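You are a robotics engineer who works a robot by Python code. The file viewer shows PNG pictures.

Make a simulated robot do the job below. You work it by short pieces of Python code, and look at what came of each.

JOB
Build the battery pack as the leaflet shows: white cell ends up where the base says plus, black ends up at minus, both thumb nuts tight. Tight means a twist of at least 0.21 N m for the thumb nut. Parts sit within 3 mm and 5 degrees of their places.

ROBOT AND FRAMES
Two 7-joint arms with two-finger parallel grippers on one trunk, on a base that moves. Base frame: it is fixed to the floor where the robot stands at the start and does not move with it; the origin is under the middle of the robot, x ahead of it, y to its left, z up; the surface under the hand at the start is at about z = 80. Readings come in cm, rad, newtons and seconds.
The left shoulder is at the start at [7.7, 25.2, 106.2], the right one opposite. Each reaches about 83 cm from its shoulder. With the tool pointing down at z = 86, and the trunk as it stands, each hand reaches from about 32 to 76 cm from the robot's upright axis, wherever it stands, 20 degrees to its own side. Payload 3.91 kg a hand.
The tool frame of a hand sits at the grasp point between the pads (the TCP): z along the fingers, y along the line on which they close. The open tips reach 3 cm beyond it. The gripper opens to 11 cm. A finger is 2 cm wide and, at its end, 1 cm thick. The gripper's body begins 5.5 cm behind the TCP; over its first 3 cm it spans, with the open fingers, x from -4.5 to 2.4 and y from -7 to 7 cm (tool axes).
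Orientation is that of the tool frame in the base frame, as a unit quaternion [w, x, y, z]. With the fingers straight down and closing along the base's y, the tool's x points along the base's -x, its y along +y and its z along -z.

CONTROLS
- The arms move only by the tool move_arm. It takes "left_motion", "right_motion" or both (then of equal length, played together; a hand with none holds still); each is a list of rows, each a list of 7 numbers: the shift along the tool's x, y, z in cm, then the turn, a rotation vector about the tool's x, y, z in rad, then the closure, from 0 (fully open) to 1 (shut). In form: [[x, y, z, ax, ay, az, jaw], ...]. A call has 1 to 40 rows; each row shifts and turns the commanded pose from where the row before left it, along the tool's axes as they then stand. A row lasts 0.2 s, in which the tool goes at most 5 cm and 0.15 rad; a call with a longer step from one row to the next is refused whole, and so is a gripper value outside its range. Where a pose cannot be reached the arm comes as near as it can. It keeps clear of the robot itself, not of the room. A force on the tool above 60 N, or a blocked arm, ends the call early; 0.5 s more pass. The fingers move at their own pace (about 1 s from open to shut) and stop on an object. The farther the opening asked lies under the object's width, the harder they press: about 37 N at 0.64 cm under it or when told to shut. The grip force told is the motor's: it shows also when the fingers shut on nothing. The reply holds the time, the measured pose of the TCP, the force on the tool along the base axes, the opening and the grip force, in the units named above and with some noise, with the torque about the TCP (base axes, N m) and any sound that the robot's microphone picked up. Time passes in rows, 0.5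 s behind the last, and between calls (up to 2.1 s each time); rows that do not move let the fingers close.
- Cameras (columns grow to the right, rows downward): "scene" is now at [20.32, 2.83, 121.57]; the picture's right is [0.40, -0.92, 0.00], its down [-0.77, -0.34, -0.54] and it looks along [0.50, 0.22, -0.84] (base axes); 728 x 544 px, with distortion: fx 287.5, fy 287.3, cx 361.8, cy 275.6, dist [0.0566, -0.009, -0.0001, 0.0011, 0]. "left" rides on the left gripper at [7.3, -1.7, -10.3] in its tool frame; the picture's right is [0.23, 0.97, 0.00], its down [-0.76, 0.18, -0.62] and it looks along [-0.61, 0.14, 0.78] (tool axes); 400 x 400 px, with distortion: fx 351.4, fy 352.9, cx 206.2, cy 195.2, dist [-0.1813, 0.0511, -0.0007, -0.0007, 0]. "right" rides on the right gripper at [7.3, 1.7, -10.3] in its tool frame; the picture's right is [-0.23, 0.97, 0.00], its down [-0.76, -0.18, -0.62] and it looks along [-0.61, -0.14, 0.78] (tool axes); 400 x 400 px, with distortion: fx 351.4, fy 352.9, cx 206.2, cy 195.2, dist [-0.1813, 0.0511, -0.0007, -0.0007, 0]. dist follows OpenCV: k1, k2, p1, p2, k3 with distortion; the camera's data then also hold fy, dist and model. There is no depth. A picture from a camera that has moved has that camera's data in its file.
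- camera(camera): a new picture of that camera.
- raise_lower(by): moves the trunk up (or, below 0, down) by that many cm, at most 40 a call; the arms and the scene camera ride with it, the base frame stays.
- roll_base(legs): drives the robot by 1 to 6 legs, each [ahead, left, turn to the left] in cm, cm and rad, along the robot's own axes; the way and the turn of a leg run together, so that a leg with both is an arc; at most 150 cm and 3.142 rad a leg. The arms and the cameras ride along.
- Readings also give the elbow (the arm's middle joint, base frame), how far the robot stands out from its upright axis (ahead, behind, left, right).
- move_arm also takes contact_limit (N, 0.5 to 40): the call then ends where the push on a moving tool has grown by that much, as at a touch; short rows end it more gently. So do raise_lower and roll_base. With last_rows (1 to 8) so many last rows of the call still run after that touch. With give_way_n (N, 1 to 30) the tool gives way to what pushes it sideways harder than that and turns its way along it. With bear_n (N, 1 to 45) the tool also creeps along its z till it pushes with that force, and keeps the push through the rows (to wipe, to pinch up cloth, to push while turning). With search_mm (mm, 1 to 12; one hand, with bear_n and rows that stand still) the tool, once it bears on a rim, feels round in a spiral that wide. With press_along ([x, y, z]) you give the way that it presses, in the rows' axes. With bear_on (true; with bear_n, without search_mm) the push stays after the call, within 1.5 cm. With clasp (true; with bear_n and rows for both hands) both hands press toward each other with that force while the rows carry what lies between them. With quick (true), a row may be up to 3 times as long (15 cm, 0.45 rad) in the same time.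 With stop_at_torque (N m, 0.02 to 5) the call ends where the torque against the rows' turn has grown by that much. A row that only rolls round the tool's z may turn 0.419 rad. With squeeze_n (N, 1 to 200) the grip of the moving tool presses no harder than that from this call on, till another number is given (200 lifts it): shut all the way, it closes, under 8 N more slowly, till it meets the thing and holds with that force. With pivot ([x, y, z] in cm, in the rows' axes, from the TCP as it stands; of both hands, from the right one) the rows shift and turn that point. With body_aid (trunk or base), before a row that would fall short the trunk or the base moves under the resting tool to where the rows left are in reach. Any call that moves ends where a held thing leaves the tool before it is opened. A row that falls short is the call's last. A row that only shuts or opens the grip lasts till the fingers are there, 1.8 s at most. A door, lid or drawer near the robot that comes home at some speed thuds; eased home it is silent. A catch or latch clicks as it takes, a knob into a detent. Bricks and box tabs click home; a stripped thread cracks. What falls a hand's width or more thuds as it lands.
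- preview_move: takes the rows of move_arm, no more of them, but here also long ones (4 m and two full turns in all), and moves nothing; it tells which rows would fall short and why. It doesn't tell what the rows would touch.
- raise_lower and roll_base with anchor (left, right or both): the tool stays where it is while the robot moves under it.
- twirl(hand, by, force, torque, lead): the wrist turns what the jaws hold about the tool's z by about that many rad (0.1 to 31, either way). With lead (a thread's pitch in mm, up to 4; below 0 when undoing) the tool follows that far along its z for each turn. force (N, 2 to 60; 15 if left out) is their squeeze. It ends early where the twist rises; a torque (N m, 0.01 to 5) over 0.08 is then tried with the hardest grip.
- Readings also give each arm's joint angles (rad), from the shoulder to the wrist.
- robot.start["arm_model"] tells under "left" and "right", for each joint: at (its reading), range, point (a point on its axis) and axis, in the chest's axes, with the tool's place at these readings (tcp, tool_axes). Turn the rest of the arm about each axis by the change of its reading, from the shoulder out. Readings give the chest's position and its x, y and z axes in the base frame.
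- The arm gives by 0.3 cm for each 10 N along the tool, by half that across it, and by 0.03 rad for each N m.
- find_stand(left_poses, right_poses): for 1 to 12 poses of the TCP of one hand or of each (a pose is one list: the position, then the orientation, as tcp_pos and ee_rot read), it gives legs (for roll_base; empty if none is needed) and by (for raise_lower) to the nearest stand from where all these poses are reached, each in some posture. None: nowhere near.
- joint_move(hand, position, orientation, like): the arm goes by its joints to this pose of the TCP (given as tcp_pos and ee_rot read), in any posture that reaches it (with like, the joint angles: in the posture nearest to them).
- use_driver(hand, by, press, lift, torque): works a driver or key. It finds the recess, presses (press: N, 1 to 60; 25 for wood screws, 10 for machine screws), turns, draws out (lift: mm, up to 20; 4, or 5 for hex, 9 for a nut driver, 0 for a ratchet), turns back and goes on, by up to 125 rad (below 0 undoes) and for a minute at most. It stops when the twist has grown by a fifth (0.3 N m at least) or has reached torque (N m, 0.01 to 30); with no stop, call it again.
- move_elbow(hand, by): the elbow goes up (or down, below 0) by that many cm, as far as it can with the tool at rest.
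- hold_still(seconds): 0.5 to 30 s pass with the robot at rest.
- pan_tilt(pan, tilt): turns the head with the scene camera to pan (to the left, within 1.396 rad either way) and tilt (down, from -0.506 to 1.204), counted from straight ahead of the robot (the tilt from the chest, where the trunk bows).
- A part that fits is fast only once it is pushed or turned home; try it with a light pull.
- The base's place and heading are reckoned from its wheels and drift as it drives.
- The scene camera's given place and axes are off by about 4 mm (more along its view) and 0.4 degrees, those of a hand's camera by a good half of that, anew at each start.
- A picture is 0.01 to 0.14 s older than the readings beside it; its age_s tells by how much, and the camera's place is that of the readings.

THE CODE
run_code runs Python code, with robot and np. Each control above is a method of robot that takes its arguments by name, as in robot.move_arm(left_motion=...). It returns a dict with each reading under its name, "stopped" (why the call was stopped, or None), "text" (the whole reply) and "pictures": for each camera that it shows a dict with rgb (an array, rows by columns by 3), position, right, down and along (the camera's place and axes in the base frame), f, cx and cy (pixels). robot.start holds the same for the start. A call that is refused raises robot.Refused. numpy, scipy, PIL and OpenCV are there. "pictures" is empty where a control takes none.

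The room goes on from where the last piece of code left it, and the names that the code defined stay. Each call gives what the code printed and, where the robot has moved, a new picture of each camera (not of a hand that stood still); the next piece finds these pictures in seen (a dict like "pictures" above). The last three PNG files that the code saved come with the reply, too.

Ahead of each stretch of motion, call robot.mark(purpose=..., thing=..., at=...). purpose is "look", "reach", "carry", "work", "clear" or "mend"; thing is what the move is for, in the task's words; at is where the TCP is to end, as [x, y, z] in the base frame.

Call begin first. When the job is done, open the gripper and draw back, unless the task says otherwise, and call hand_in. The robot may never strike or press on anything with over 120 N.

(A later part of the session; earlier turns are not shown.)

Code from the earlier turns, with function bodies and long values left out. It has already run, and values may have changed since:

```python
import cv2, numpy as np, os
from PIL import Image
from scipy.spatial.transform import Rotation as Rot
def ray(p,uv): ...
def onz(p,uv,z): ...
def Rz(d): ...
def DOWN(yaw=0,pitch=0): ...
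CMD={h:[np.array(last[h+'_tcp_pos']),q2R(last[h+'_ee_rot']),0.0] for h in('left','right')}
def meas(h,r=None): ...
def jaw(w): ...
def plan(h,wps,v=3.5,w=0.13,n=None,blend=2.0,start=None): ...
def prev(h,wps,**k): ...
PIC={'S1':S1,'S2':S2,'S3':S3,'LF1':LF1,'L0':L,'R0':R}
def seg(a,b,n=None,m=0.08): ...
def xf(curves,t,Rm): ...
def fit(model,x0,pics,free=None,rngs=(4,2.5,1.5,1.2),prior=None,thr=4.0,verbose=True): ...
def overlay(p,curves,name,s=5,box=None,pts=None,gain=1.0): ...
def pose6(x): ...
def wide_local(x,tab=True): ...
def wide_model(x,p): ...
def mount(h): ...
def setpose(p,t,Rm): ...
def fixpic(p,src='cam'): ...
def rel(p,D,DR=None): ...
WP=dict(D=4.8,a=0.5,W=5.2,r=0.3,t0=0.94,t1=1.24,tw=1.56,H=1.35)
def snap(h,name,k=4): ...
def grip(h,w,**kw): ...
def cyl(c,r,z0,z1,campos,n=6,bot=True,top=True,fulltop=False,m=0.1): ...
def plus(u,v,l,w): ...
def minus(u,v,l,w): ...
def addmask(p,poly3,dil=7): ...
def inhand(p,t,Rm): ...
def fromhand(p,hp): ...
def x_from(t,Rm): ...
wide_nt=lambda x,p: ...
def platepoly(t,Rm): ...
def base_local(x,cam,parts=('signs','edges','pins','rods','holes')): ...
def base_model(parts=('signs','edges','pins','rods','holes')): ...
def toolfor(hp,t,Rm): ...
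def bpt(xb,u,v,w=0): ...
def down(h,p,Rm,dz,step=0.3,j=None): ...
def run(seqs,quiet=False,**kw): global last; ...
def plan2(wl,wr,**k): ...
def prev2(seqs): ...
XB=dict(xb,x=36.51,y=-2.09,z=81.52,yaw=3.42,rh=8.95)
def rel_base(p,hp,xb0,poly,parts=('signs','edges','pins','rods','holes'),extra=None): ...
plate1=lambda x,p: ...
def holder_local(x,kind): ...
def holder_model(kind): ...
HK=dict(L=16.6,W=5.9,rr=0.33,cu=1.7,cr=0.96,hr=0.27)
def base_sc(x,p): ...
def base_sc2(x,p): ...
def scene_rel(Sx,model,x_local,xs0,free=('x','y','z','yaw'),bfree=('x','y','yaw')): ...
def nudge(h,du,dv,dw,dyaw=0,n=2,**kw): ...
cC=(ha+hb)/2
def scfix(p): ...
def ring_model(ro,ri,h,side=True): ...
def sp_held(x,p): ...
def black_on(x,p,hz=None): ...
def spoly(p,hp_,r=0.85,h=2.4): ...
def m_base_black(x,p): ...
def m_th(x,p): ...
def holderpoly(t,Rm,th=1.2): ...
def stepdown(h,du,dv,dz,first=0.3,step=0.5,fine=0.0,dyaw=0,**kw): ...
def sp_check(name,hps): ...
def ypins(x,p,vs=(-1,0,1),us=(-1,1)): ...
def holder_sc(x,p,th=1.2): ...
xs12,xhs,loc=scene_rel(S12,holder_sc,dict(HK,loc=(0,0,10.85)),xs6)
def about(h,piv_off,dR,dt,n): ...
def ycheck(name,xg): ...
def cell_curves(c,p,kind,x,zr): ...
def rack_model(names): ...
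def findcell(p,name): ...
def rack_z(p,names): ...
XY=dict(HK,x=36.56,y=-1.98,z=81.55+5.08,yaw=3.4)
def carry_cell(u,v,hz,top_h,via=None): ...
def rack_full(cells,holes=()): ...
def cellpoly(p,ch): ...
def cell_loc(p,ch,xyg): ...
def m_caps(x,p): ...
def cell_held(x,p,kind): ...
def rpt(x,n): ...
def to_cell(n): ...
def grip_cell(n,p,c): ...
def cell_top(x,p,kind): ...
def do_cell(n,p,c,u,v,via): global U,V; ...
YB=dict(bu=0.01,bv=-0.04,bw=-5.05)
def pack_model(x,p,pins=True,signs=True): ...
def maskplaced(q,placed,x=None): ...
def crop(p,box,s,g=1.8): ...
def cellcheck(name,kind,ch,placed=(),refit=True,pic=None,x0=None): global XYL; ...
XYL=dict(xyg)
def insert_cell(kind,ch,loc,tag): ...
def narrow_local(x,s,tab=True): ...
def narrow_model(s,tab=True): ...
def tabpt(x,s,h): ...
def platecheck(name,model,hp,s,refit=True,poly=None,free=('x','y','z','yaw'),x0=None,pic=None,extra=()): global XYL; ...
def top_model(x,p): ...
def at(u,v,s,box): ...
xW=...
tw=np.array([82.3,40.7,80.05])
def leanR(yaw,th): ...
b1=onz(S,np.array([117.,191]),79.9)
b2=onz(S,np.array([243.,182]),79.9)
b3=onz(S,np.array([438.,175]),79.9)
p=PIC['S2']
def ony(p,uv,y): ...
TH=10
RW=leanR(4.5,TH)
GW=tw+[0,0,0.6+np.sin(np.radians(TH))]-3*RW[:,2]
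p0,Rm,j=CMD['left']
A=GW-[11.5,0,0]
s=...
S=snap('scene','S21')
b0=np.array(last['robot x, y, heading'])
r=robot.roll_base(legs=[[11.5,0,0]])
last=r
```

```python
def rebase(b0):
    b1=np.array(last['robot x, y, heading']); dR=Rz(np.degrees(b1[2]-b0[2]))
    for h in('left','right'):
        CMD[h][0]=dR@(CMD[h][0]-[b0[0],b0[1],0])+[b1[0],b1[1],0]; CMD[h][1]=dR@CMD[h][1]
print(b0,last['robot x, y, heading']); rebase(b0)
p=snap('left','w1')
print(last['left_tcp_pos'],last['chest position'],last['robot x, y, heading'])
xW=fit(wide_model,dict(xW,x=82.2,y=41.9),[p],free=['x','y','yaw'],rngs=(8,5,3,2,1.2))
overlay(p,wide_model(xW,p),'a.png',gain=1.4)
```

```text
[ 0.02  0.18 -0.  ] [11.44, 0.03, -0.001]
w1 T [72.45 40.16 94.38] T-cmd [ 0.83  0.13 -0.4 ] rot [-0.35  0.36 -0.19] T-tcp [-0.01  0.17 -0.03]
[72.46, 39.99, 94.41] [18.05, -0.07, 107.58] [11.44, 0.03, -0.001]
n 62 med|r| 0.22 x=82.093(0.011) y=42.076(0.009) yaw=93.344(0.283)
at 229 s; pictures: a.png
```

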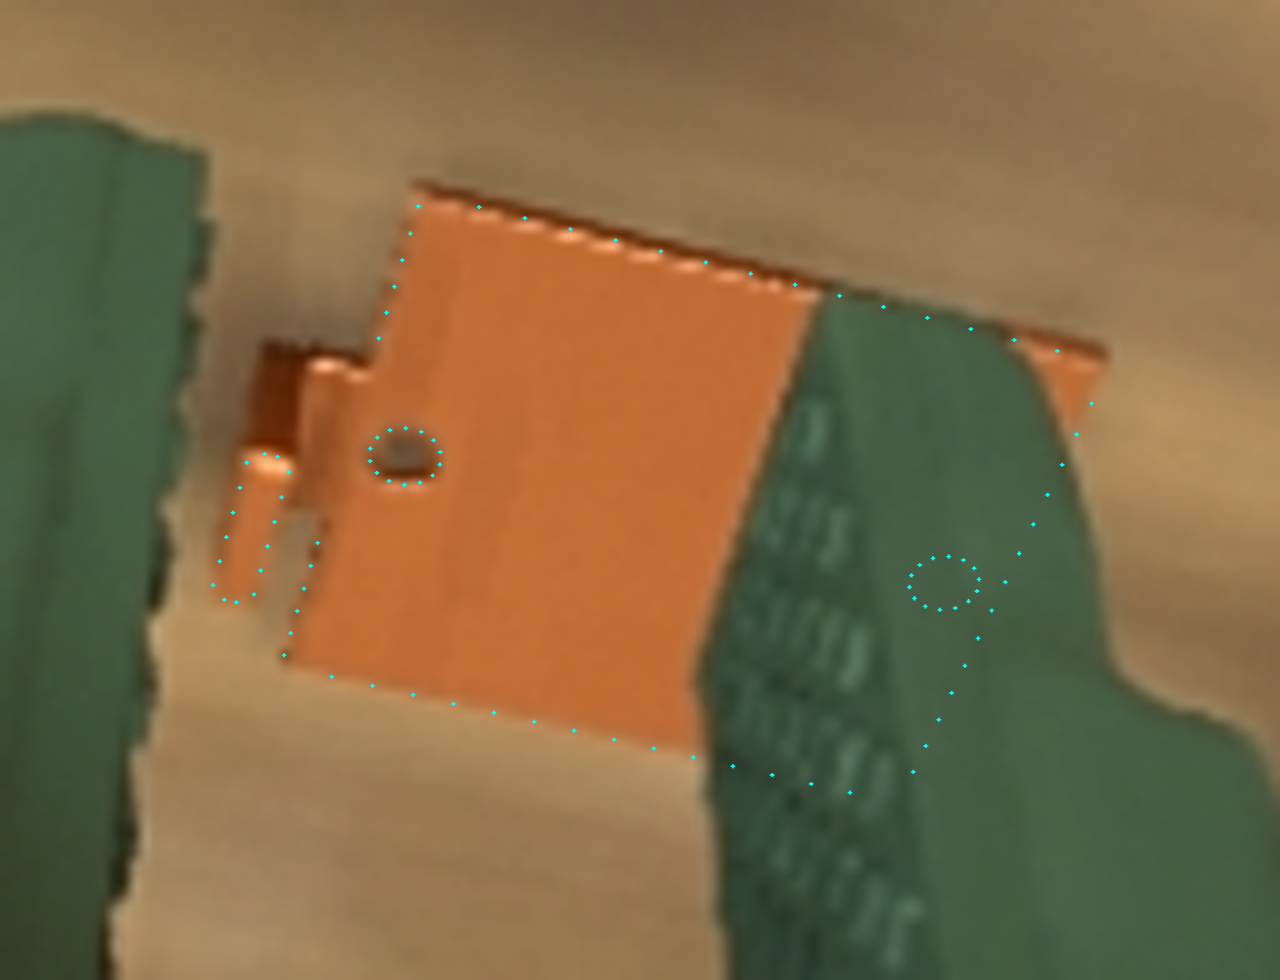

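```python
def widegrip(x,th=TH,h=0.6):
    t,Rm=pose6(x); R_=leanR(x['yaw']-90,th); tb=t+Rm@np.array([-1.212,0,0])
    return tb+[0,0,h+np.sin(np.radians(th))]-3*R_[:,2],R_
GW,RW=widegrip(xW); print(GW)
H=GW-2.8*RW[:,2]-[0.4,0.1,0]
r=run({'left':plan('left',[(H-3.5*RW[:,2],RW,jaw(2.4)),(H,)],v=3.2,blend=3)})
p=snap('left','w2')
xW=fit(wide_model,xW,[p],free=['x','y','yaw'],rngs=(8,5,3,2,1.2))
xW=fit(wide_model,xW,[p],free=['x','y','z','yaw'],rngs=(2,1.2))
overlay(p,wide_model(xW,p),'a.png',gain=1.4); print(last['chest position'],last['robot x, y, heading'])
```

```text
[81.64 40.84 83.78]
left t 231.3 pos [81.24 40.68 86.52] err [ 0.48 -0.03 -0.02] rerr(deg) [-0.41  0.12 -0.04] F [1.0, 0.1, -0.6] M [0.01, 0.01, 0.04] open 2.46 grip 0.1
  | left joints allow a turn about the tool's z of: [3.142, -2.618]
w2 T [81.35 40.74 86.42] T-cmd [ 0.59  0.03 -0.11] rot [-0.49  0.22  0.05] T-tcp [ 0.11  0.06 -0.1 ]
n 89 med|r| 0.15 x=82.270(0.005) y=42.116(0.004) yaw=93.948(0.089)
n 91 med|r| 0.11 x=82.302(0.009) y=42.135(0.006) z=79.988(0.015) yaw=93.959(0.084)
[17.74, -0.02, 107.59] [11.43, 0.03, -0.001]
at 231 s; pictures: scene, right, left, a.png
```

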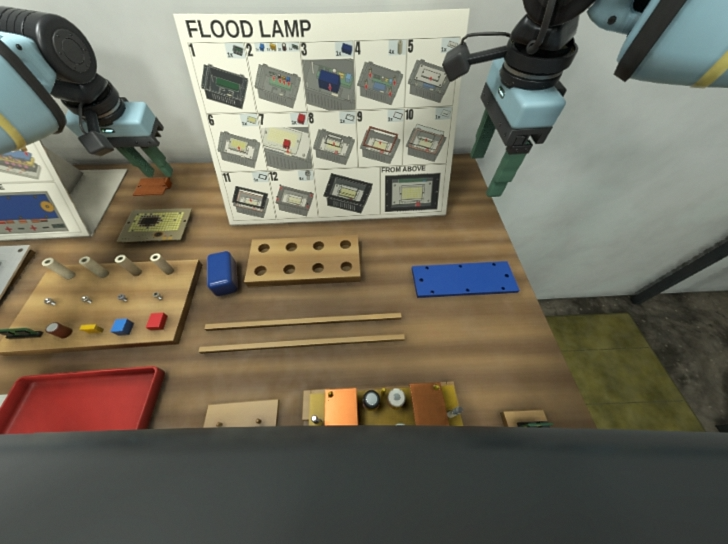

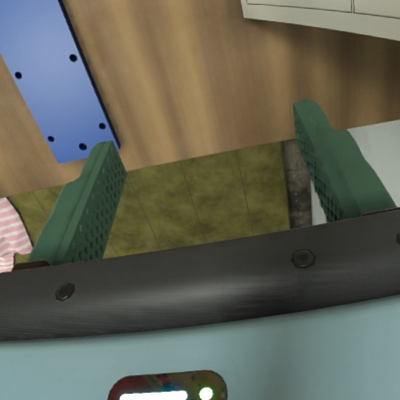

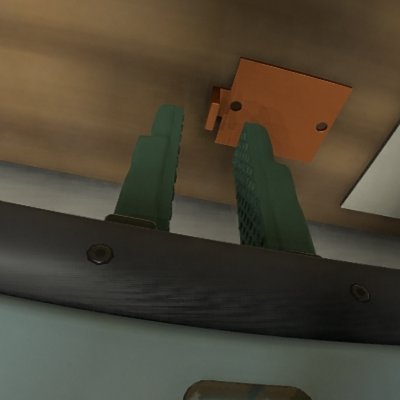

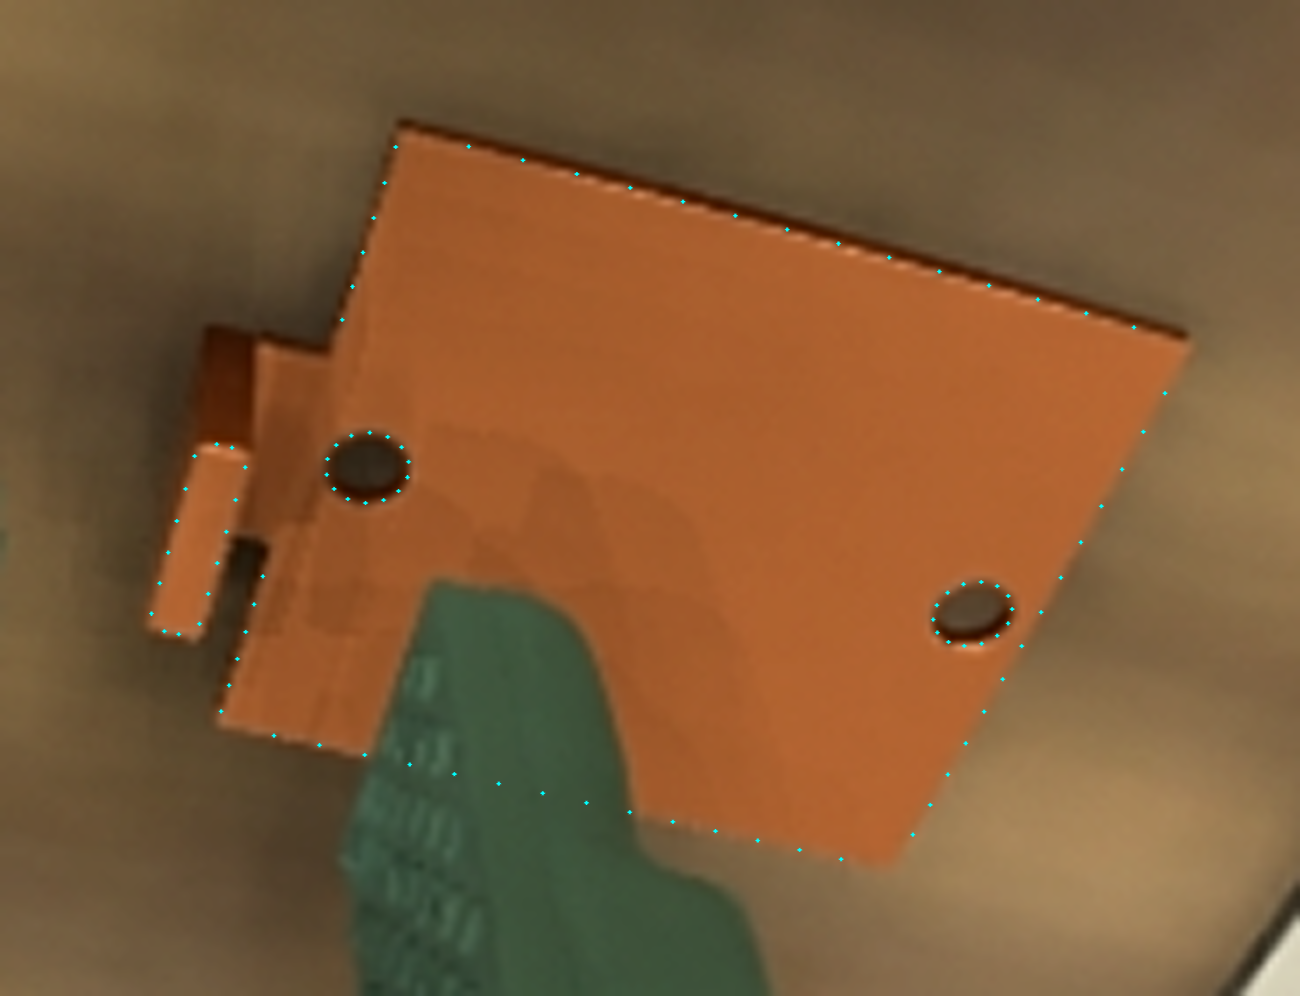

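```python
GW,RW=widegrip(xW,h=0.5)
gp,gR=rel(p,GW,RW)
r=run({'left':plan('left',[(gp-1.2*RW[:,2],gR,jaw(1.8)),(gp,gR,jaw(1.4))],v=1.5)+[(gp,gR,1.0)]*2})
p=snap('left','w3')
xW2=fit(wide_nt,xW,[p],free=['x','y','z','yaw'],rngs=(5,3,2,1.2))
overlay(p,wide_model(xW2,p),'a.png',gain=1.4)
hpW=inhand(p,*pose6(xW2)); print(hpW[0],np.degrees(Rot.from_matrix(DOWN(-90)@hpW[1]).as_rotvec()))
print('tip over plate',(p['T']+3*p['TR'][:,2])[2]-xW2['z'])
```

```text
left t 233.1 pos [81.81 40.74 83.59] err [ 0.53 -0.12 -0.14] rerr(deg) [-0.46  0.   -0.22] F [-0.5, 1.1, -0.3] M [-0.03, -0.01, 0.02] open 0.27 grip 37.1
  | left joints allow a turn about the tool's z of: [3.142, -2.793]
w3 T [81.84 40.82 83.67] T-cmd [ 0.56 -0.04 -0.05] rot [-0.44  0.04 -0.11] T-tcp [0.03 0.08 0.08]
n 56 med|r| 0.10 x=82.256(0.011) y=42.074(0.009) z=80.136(0.016) yaw=93.699(0.103)
[0.14 1.23 3.57] [10.18  0.05 -0.09]
tip over plate 0.5860287679349909
at 233 s; pictures: scene, left, a.png
```

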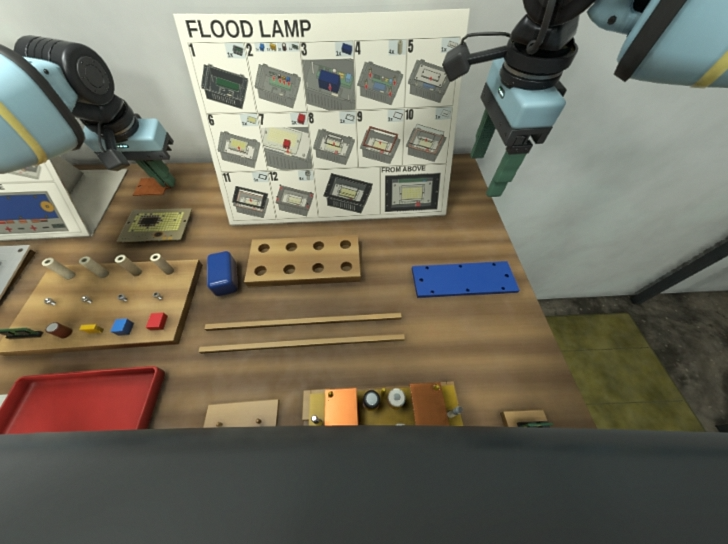

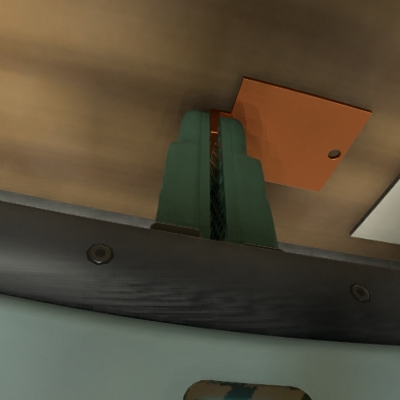

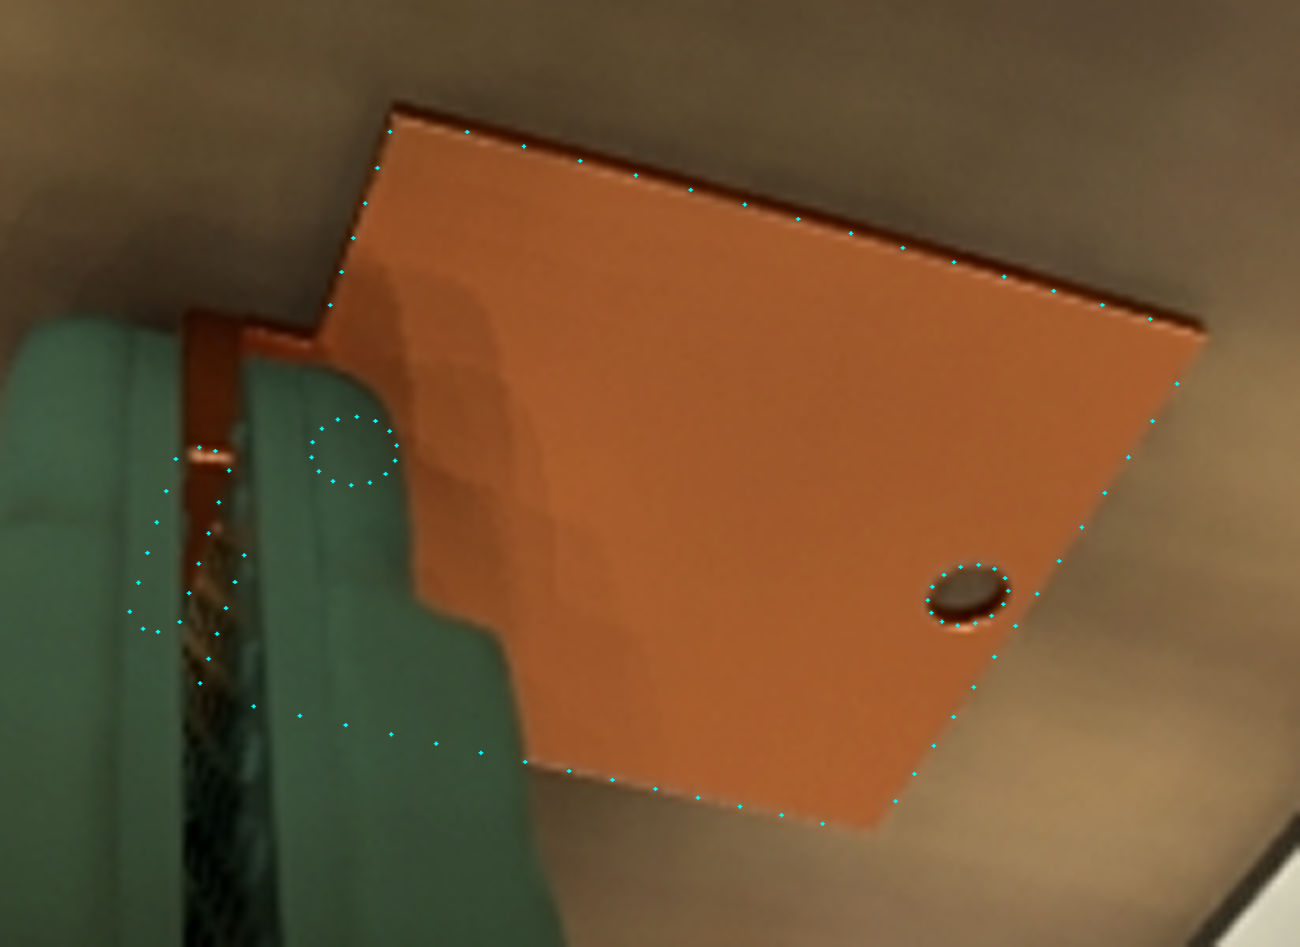

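```python
D,DR=toolfor(hpW,bpt(XY,-2.4,0,1.9),Rz(XY['yaw']))
robot.mark(purpose='carry',thing='wide top plate',at=list(D))
p0,Rm,j=CMD['left']
r=run({'left':plan('left',[(p0+[-0.3,0,5],),(np.array([70.5,38.5,96.0]),)],v=3.6,blend=3)})
b0=np.array(last['robot x, y, heading'])
r=robot.roll_base(legs=[[-11.5,0,0]]); last=r; print(r['text']); rebase(b0)
```

```text
left t 234.9 pos [70.81 38.55 95.89] err [ 0.31  0.05 -0.11] rerr(deg) [-0.36  0.01 -0.1 ] F [-0.2, 0.4, -1.4] M [-0.05, 0.0, 0.01] open 0.27 grip 37.1
  | left joints allow a turn about the tool's z of: [3.491, -2.269]
clock: 236.6
left_tcp_pos: [59.7, 38.57, 95.73]
left_ee_rot: [0.089, -0.033, 0.996, 0.004]
left_contact_force: [0.2, -0.4, -1.4]
left_moment: [-0.03, 0.01, 0.0]
left_opening: 0.27
left_gripper_force: 36.8
left_joint angles: [2.234, 0.988, -1.494, 1.517, 1.52, -1.592, 0.592]
left_elbow: [28.56, 51.47, 109.5]
right_tcp_pos: [59.03, -18.77, 95.19]
right_ee_rot: [0.001, 0.686, 0.727, 0.002]
right_contact_force: [-0.2, -0.6, -0.1]
right_moment: [-0.01, 0.01, 0.01]
right_opening: 7.96
right_gripper_force: 0.0
right_joint angles: [2.356, 0.564, -1.7, 1.452, -1.382, 1.585, -0.75]
right_elbow: [37.05, -40.62, 113.19]
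trunk travel left (down, up): [-33.1, 18.3]
robot x, y, heading: [0.35, -0.27, -0.001]
stands out: [64.3, 31.0, 58.1, 47.7]
chest position: [6.37, -0.24, 107.93]
chest axes: [[0.8489, -0.0001, -0.5285], [0.0001, 1.0, 0.0], [0.5285, 0.0, 0.8489]]
head pan, tilt: [-0.002, 0.998]
at 237 s; pictures: scene, right, left
```

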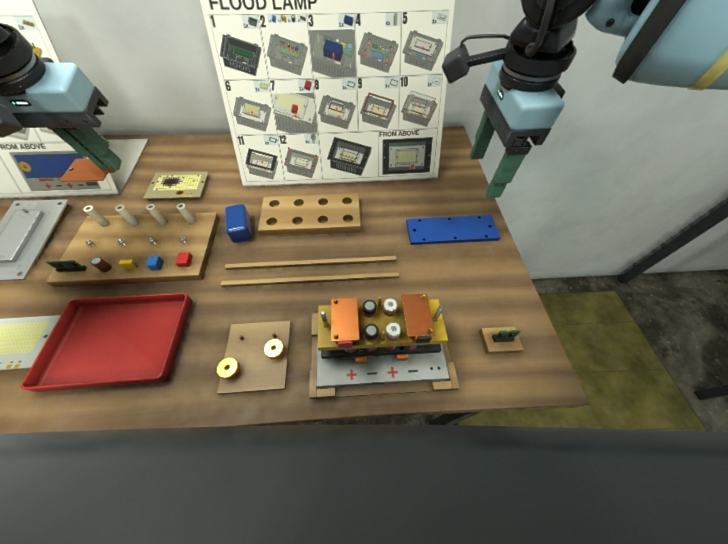

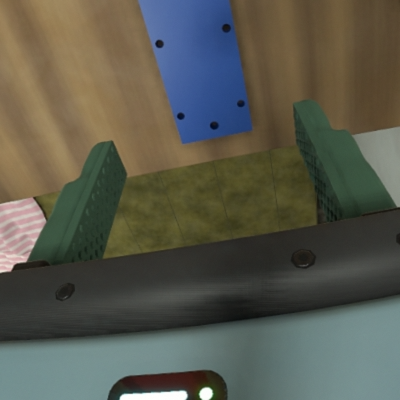

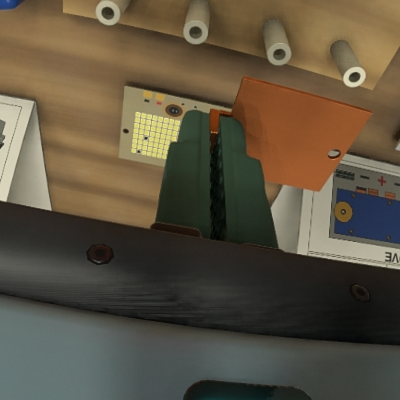

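```python
S=snap('scene','S22')
def scene_pack(x,p):
    t,Rm=pose6(x); cam_=Rm.T@(p['position']-t)
    b=base_local(XB,cam_,('signs','holes'))+[seg((XB['uf'],-6,0),(XB['uf'],6,0),20,0)]
    return xf(b,t,Rm)
xa=fit(scene_pack,XB,[PIC['S21']],free=['x','y','yaw'],rngs=(4,3,2,1.2))
xa0=fit(scene_pack,XB,[PIC['S20']],free=['x','y','yaw'],rngs=(4,3,2,1.2))
xb=fit(scene_pack,XB,[S],free=['x','y','yaw'],rngs=(4,3,2,1.2))
overlay(S,scene_pack(xb,S),'a.png')
p=snap('left','w4')
xW4=fit(wide_nt,x_from(*fromhand(p,hpW)),[p],free=['x','y','z','yaw'],rngs=(2,1.2)); print(inhand(p,*pose6(xW4))[0],hpW[0])
pr=snap('right','R2')
```

```text
n 100 med|r| 0.10 x=36.777(0.006) y=-2.471(0.013) yaw=3.439(0.089)
n 100 med|r| 0.11 x=36.775(0.006) y=-2.476(0.013) yaw=3.428(0.088)
n 100 med|r| 0.09 x=36.787(0.006) y=-2.617(0.013) yaw=3.443(0.083)
w4 T [59.76 38.59 95.78] T-cmd [ 0.34  0.39 -0.22] rot [-0.39  0.01 -0.05] T-tcp [0.06 0.02 0.05]
Traceback (most recent call last):
  File "code124", line 11, in <module>
    xW4=fit(wide_nt,x_from(*fromhand(p,hpW)),[p],free=['x','y','z','yaw'],rngs=(2,1.2)); print(inhand(p,*pose6(xW4))[0],hpW[0])
  File "code16", line 46, in fit
    E=[findedges(p,*cat(model(x,p)),rng=rng,thr=thr) for p in pics]
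                        ~~~~~^^^^^
  File "code25", line 12, in <lambda>
    wide_nt=lambda x,p:xf(wide_local(x,False),*pose6(x))
                          ~~~~~~~~~~^^^^^^^^^
  File "code16", line 72, in wide_local
    D,a,W,r=x['D'],x['a'],x['W']/2,x['r']
            ~^^^^^
KeyError: 'D'
at 237 s; pictures: a.png
```

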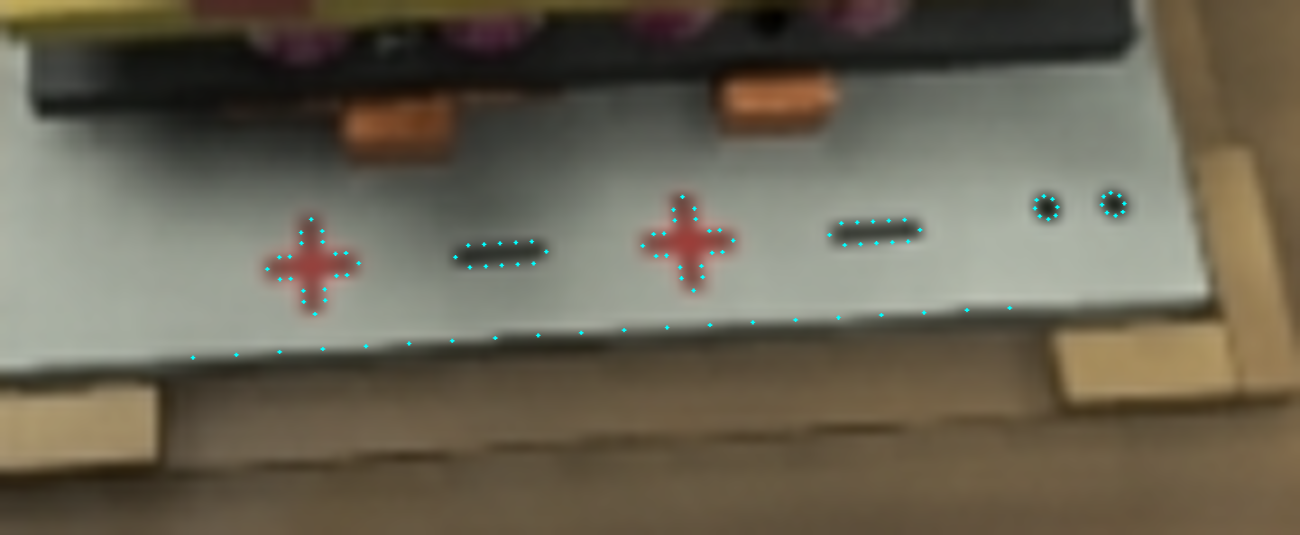

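```python
for X_ in (XY,XB,XYL): X_['y']-=0.145; X_['x']+=0.01
wide_nt=lambda x,p:xf(wide_local(dict(WP,**x),False),*pose6(x))
xW4=fit(wide_nt,x_from(*fromhand(p,hpW)),[p],free=['x','y','z','yaw'],rngs=(2,1.2)); print(inhand(p,*pose6(xW4))[0],hpW[0])
CMD['left'][0]=CMD['left'][0]+[0.28,0.28,-0.05]
print(CMD['right'][0],meas('right')[0])
D,DR=toolfor(hpW,bpt(XY,-2.4,0,3.1),Rz(XY['yaw']-0.4)); off=np.array([0.13,0.0,0.2]); D=D-off
p0=CMD['left'][0]
s=plan('left',[(np.array([42,14,97.2]),leanR(-50,TH)),(D+[0.3,0.3,3.6],DR),(D,)],v=3.8,blend=2.4)
print(min(P_[2] for P_,_,_ in s if P_[1]<12 and P_[1]>D[1]+0.5), len(s))
r=run({'left':s})
COVERED=[(u,v) for u in(-1.7,1.7) for v in(4.2,-4.2)]
plB=np.array([bpt(XY,u,v,1.9) for u,v in((-2.9,-3),(2.9,-3),(2.9,-6.4),(-2.9,-6.4))])
plR=np.array([bpt(XY,u,v,1.9) for u,v in((-2.9,3),(2.9,3),(2.9,6.4),(-2.9,6.4))])
_top=top_model
def top_model(x,p):
    t,Rm=pose6(x); cam_=Rm.T@(p['position']-t); L,W=HK['L']/2,HK['W']/2
    o=[seg((-W,-L,0),(-W,L,0),16)]
    for s in(-1,1):
        o+=xf(narrow_local({},-s,True)[:4]+narrow_local({},-s,True)[6:],np.array([-2.4,s*5.8,1.9]),np.eye(3))
        for k in(-1,1): o+=cyl((s*2.4,k*5.8),0.232,1.9,2.22,cam_,n=0,bot=False,top=True)
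    b=base_local(XB,cam_,('signs','holes'))+[seg((XB['uf'],-6,0),(XB['uf'],6,0),20,0)]
    o+=xf(b,np.array([YB['bu'],YB['bv'],YB['bw']]),np.eye(3))
    return xf(o,t,Rm)
hp,loc=platecheck('w5',wide_nt,hpW,0,refit=False)
```

```text
n 54 med|r| 0.12 x=60.189(0.012) y=39.850(0.013) z=92.239(0.019) yaw=93.935(0.113)
[0.13 1.22 3.58] [0.14 1.23 3.57]
[ 59.3  -19.33  95.  ] [ 59.03 -18.77  95.19]
96.03296821045991 16
left t 240.2 pos [32.61 -1.73 93.25] err [-0.3   0.15  0.23] rerr(deg) [-0.54  0.14 -0.01] F [-0.1, 0.4, -0.5] M [0.01, 0.01, -0.01] open 0.27 grip 36.9
  | left joints allow a turn about the tool's z of: [3.316, -2.618]
w5 T [32.76 -1.62 93.28] T-cmd [-0.15  0.25  0.26] rot [-0.59  0.29  0.15] T-tcp [0.15 0.11 0.03]
n 135 med|r| 0.21 x=36.664(0.004) y=-2.243(0.006) z=86.588(0.012) yaw=3.205(0.040)
n 134 med|r| 0.20 x=36.664(0.004) y=-2.244(0.006) z=86.587(0.012) yaw=3.203(0.040)
front hole [-2.66  0.31  3.15] rear hole [2.14 0.3  3.12] tilt [-0.57  0.32 -0.05] hp [0.14 1.23 3.57]
at 240 s; pictures: scene, left, a.png
```

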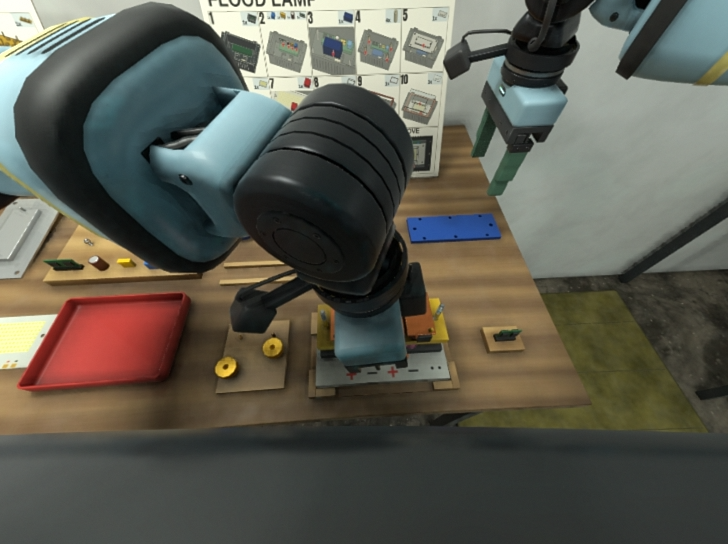

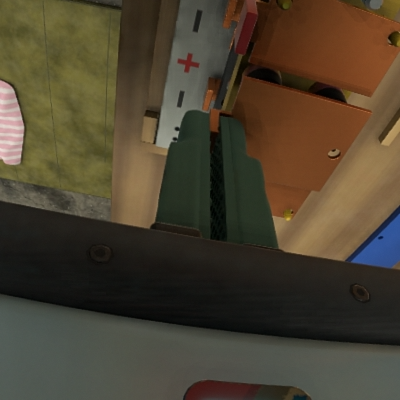

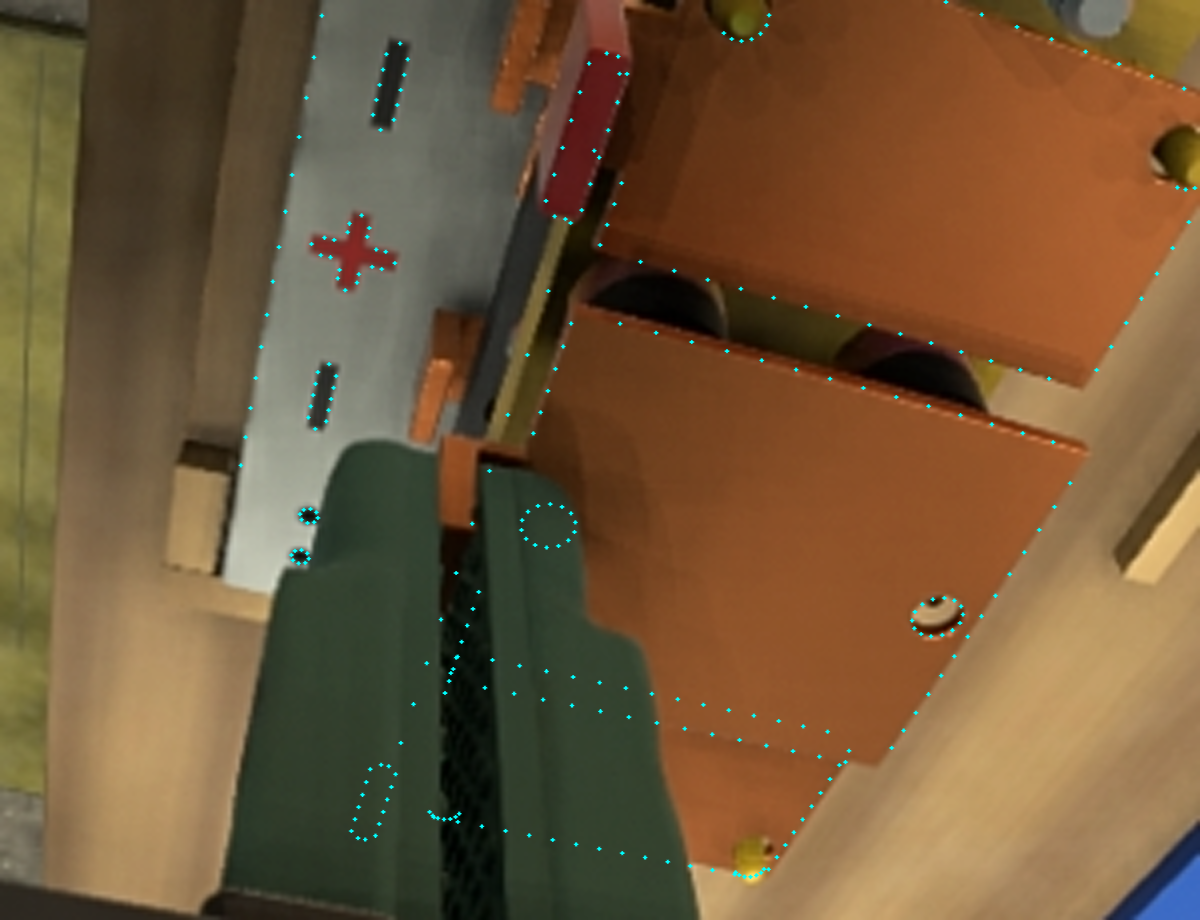

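```python
r=stepdown('left',0.18,-0.27,0.45,first=0.25,step=0.3,contact_limit=3)
hp,loc=platecheck('w6',wide_nt,hpW,0,refit=False)
Image.fromarray(crop(PIC['w6'],(312,132,357,177),20,1.6)).save('b.png')
```

```text
left t 241.0 pos [33.02 -1.85 92.78] err [-0.09  0.29  0.21] rerr(deg) [-0.62  0.22 -0.02] F [0.7, 0.7, -1.6] M [-0.04, 0.01, -0.01] open 0.27 grip 37.4
  | left joints allow a turn about the tool's z of: [3.316, -2.618]
w6 T [33.04 -1.88 92.8 ] T-cmd [-0.07  0.26  0.23] rot [-0.62  0.32  0.14] T-tcp [ 0.02 -0.03  0.02]
n 127 med|r| 0.14 x=36.721(0.003) y=-2.246(0.006) z=86.548(0.011) yaw=3.197(0.042)
n 127 med|r| 0.14 x=36.721(0.003) y=-2.246(0.006) z=86.548(0.011) yaw=3.198(0.042)
front hole [-2.45  0.04  2.71] rear hole [2.35 0.03 2.68] tilt [-0.6   0.35 -0.06] hp [0.14 1.23 3.57]
at 241 s; pictures: scene, left, a.png, b.png
```

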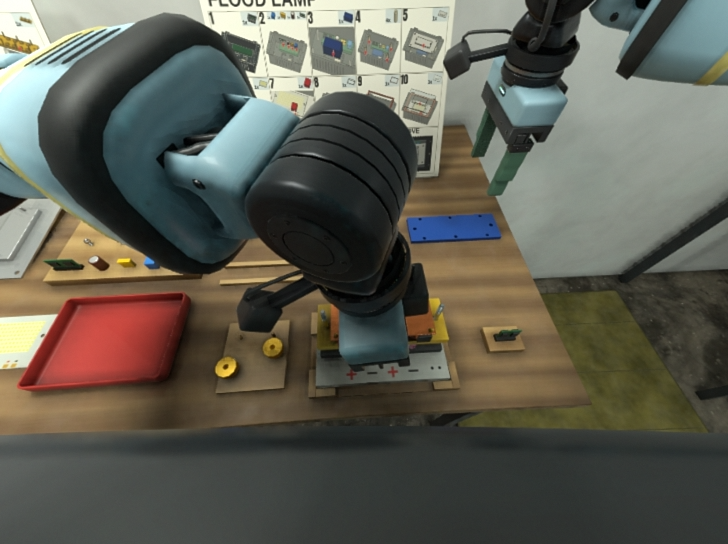

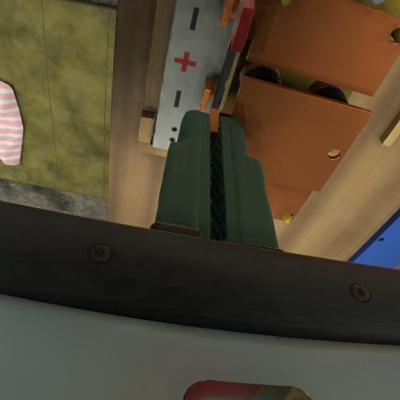

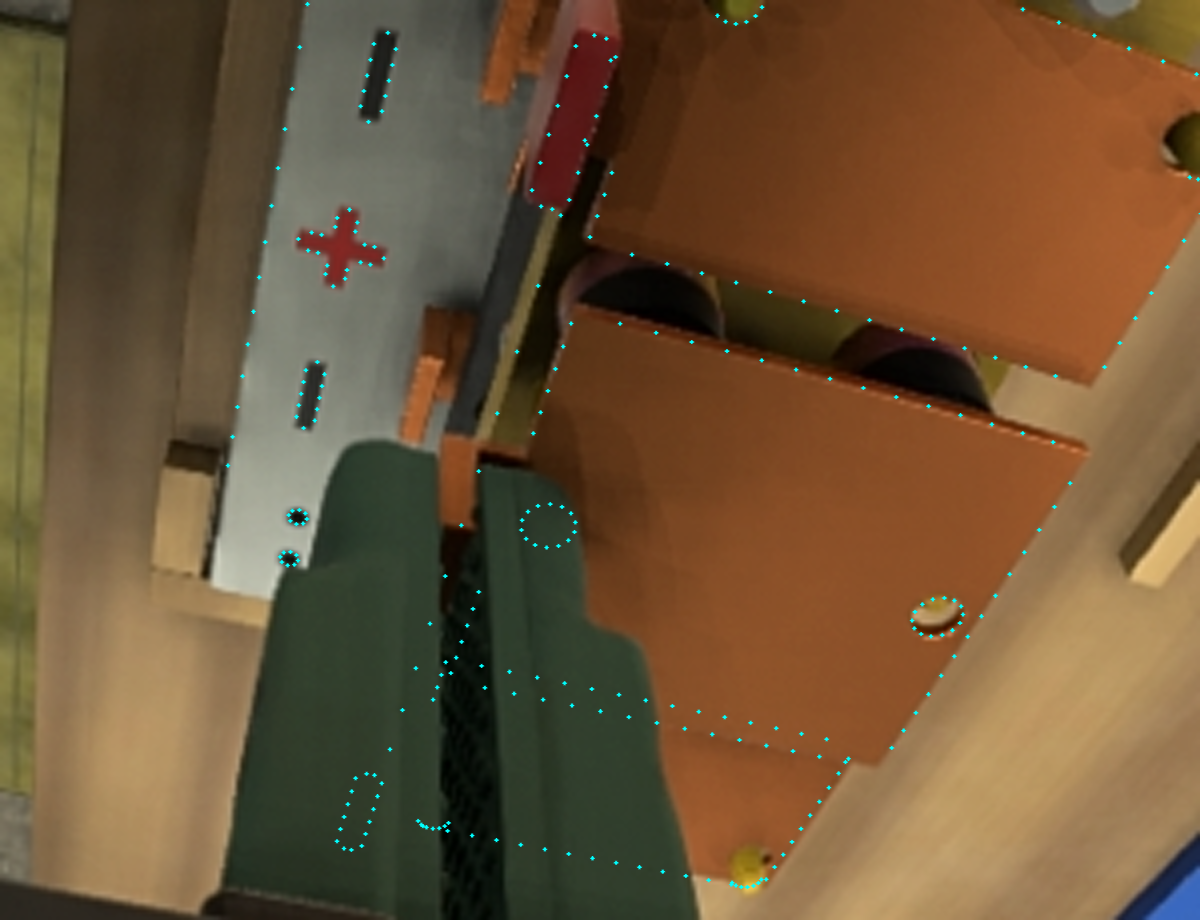

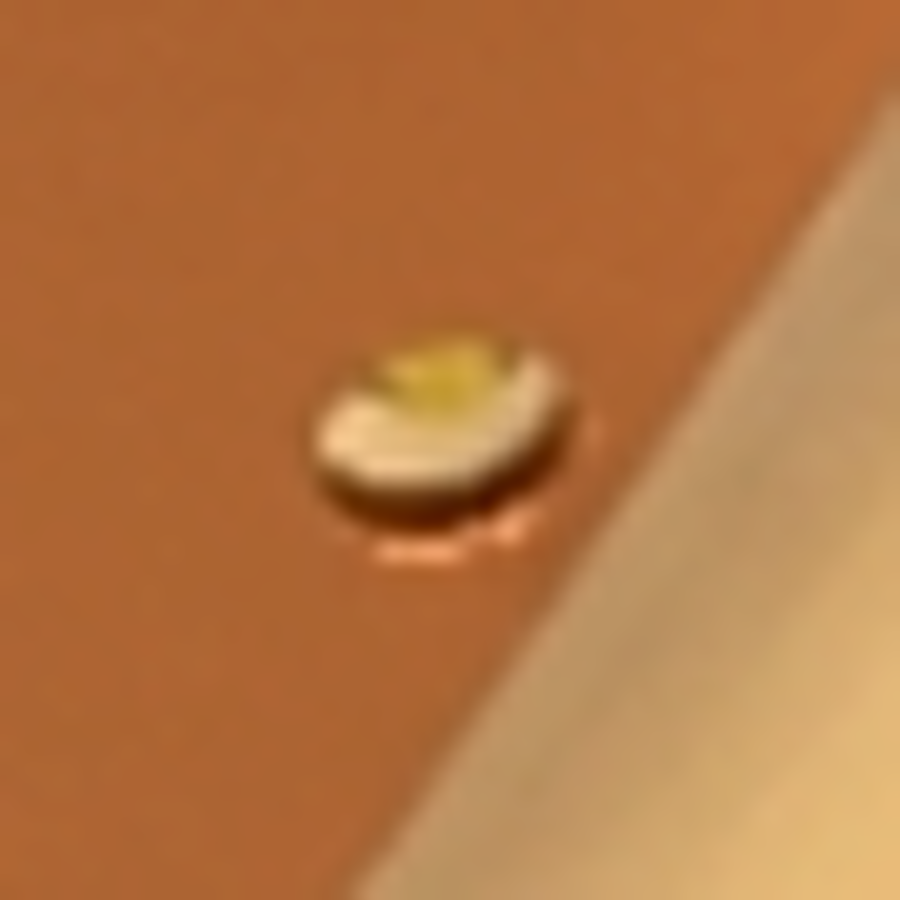

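```python
r=stepdown('left',0.02,-0.05,0.9,first=0.2,step=0.2,contact_limit=3)
hp,loc=platecheck('w7',wide_nt,hpW,0,refit=False)
Image.fromarray(crop(PIC['w7'],(312,132,357,177),20,1.6)).save('b.png')
```

```text
left t 242.7 pos [32.99 -2.05 92.21] err [-0.14  0.13  0.54] rerr(deg) [-0.54  0.14 -0.01] F [-0.4, 1.2, 0.3] M [0.02, 0.0, -0.01] open 0.27 grip 37.0
STOPPED: stopped in row 5 (left hand): the force on the tool changed by as much as was asked; the commanded pose now lies on the row's line, as far along as the tool got
  | left joints allow a turn about the tool's z of: [3.316, -2.618] / stopped in row 5 (left hand): the force on the tool changed by as much as was asked; the commanded pose now lies on the row's line, as far along as the tool got
w7 T [33.11 -2.05 92.13] T-cmd [-0.02  0.14  0.14] rot [-0.56  0.22  0.19] T-tcp [ 0.12  0.   -0.08]
n 122 med|r| 0.14 x=36.758(0.003) y=-2.257(0.007) z=86.592(0.011) yaw=3.191(0.037)
n 122 med|r| 0.16 x=36.758(0.003) y=-2.261(0.007) z=86.590(0.011) yaw=3.181(0.036)
front hole [-2.41 -0.11  2.01] rear hole [ 2.39 -0.11  1.98] tilt [-0.55  0.25  0.  ] hp [0.14 1.23 3.57]
at 243 s; pictures: scene, left, a.png, b.png
```

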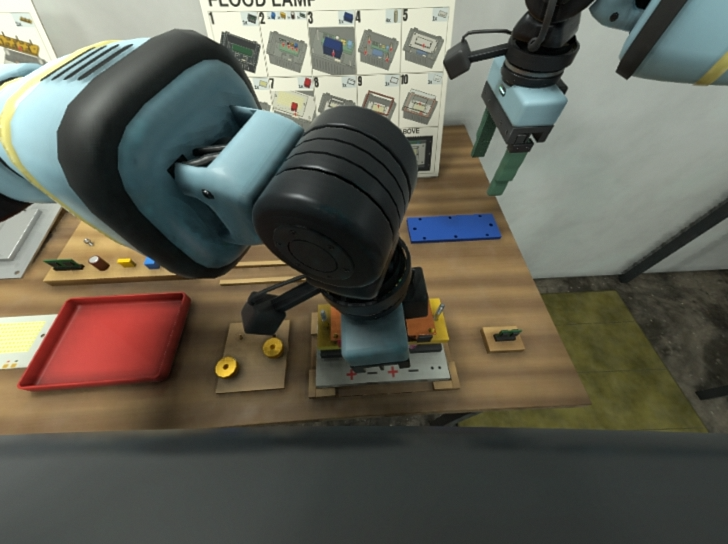

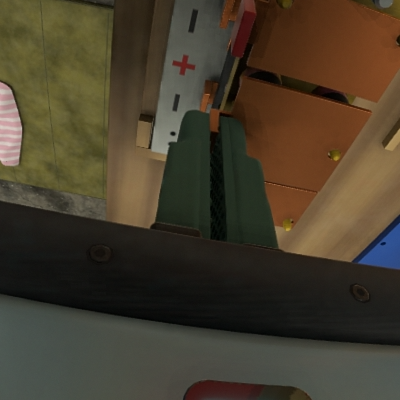

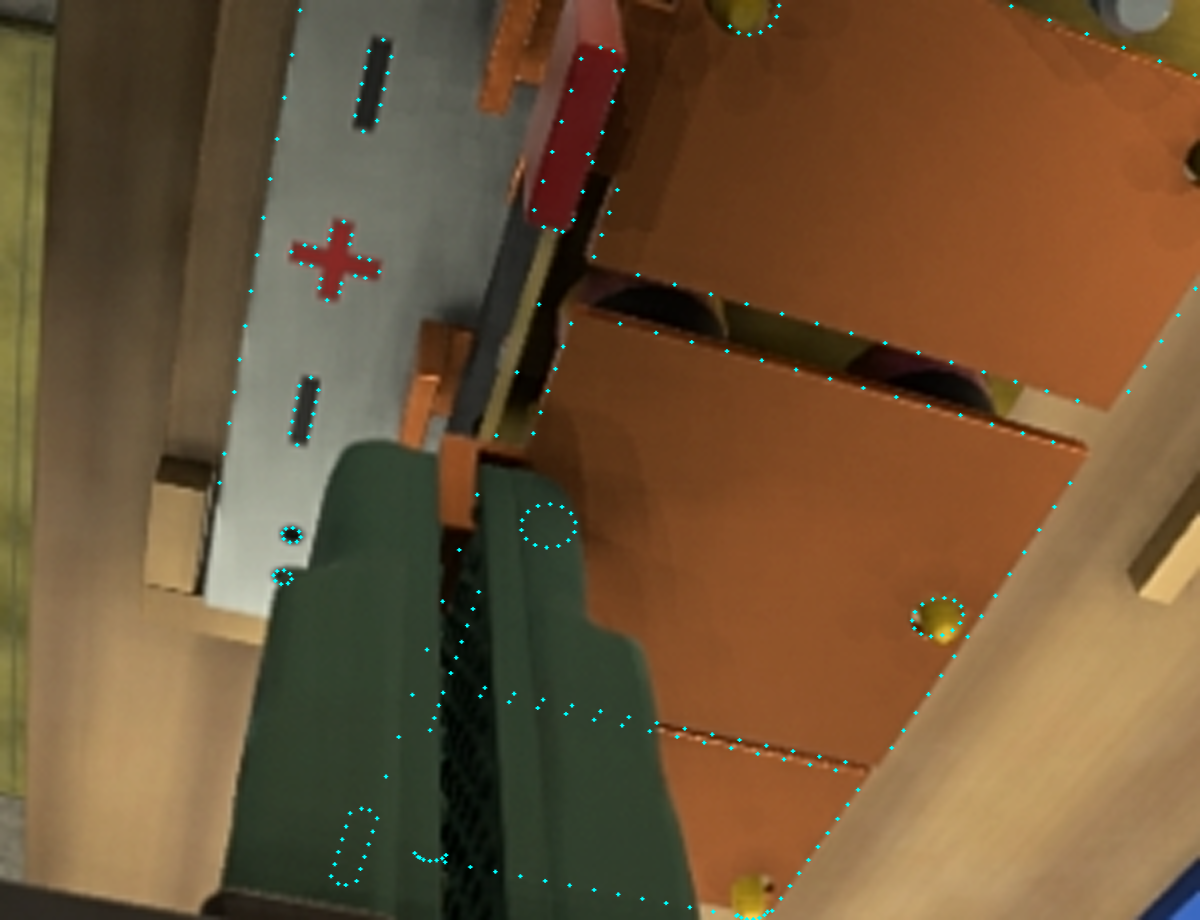

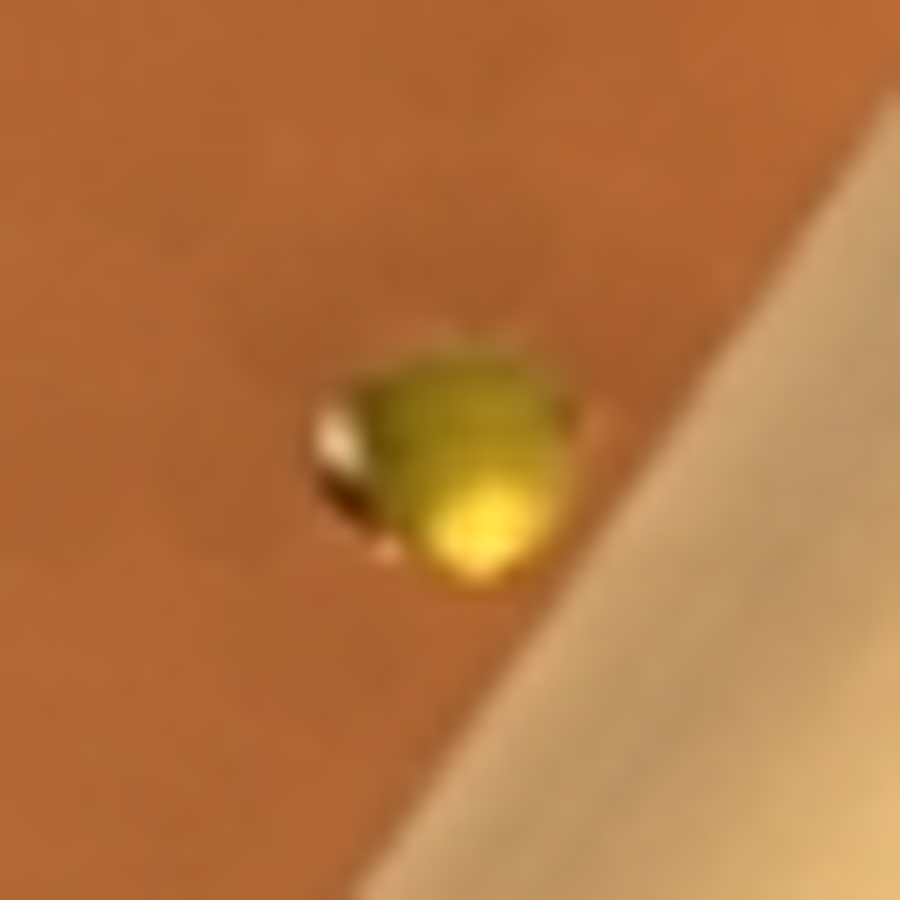

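```python
print(HK,xs12,cC)
pr=snap('right','R2')
Image.fromarray(crop(pr,(120,0,280,160),7,1.3)).save('a.png')
```

```text
{'L': 16.6, 'W': 5.9, 'rr': 0.342, 'cu': 1.7, 'cr': 0.955, 'hr': 0.287} {'x': 36.72544589015903, 'y': -2.4520235754529103, 'z': 81.66476672694589, 'yaw': 3.462136111236808, 'pit': 2.8, 'us': -5.232789550891475, 'sl': 0.678855095939337, 'sw': 0.15851681960751482, 'uf': -6.4067794713974475, 'ur': 3.5241820236515005, 'pr': 0.22550765524318125, 'pt': 0.20213183649963568, 'ph': 0.6321606267399863, 'vr': 7.208357250503087, 'rr': 0.2930670014424978, 'rh': 8.95, 'uh': -5.0136182266559475, 'vh': -7.320860967218572, 'dh': 1.0092046528964504, 'rho': 0.16834741232085065} [ 58.92 -16.61  80.6 ]
R2 T [ 59.31 -18.82  95.27] T-cmd [0.01 0.51 0.27] rot [-0.01 -0.26 -0.3 ] T-tcp [0.18 0.14 0.04]
at 243 s; pictures: a.png
```

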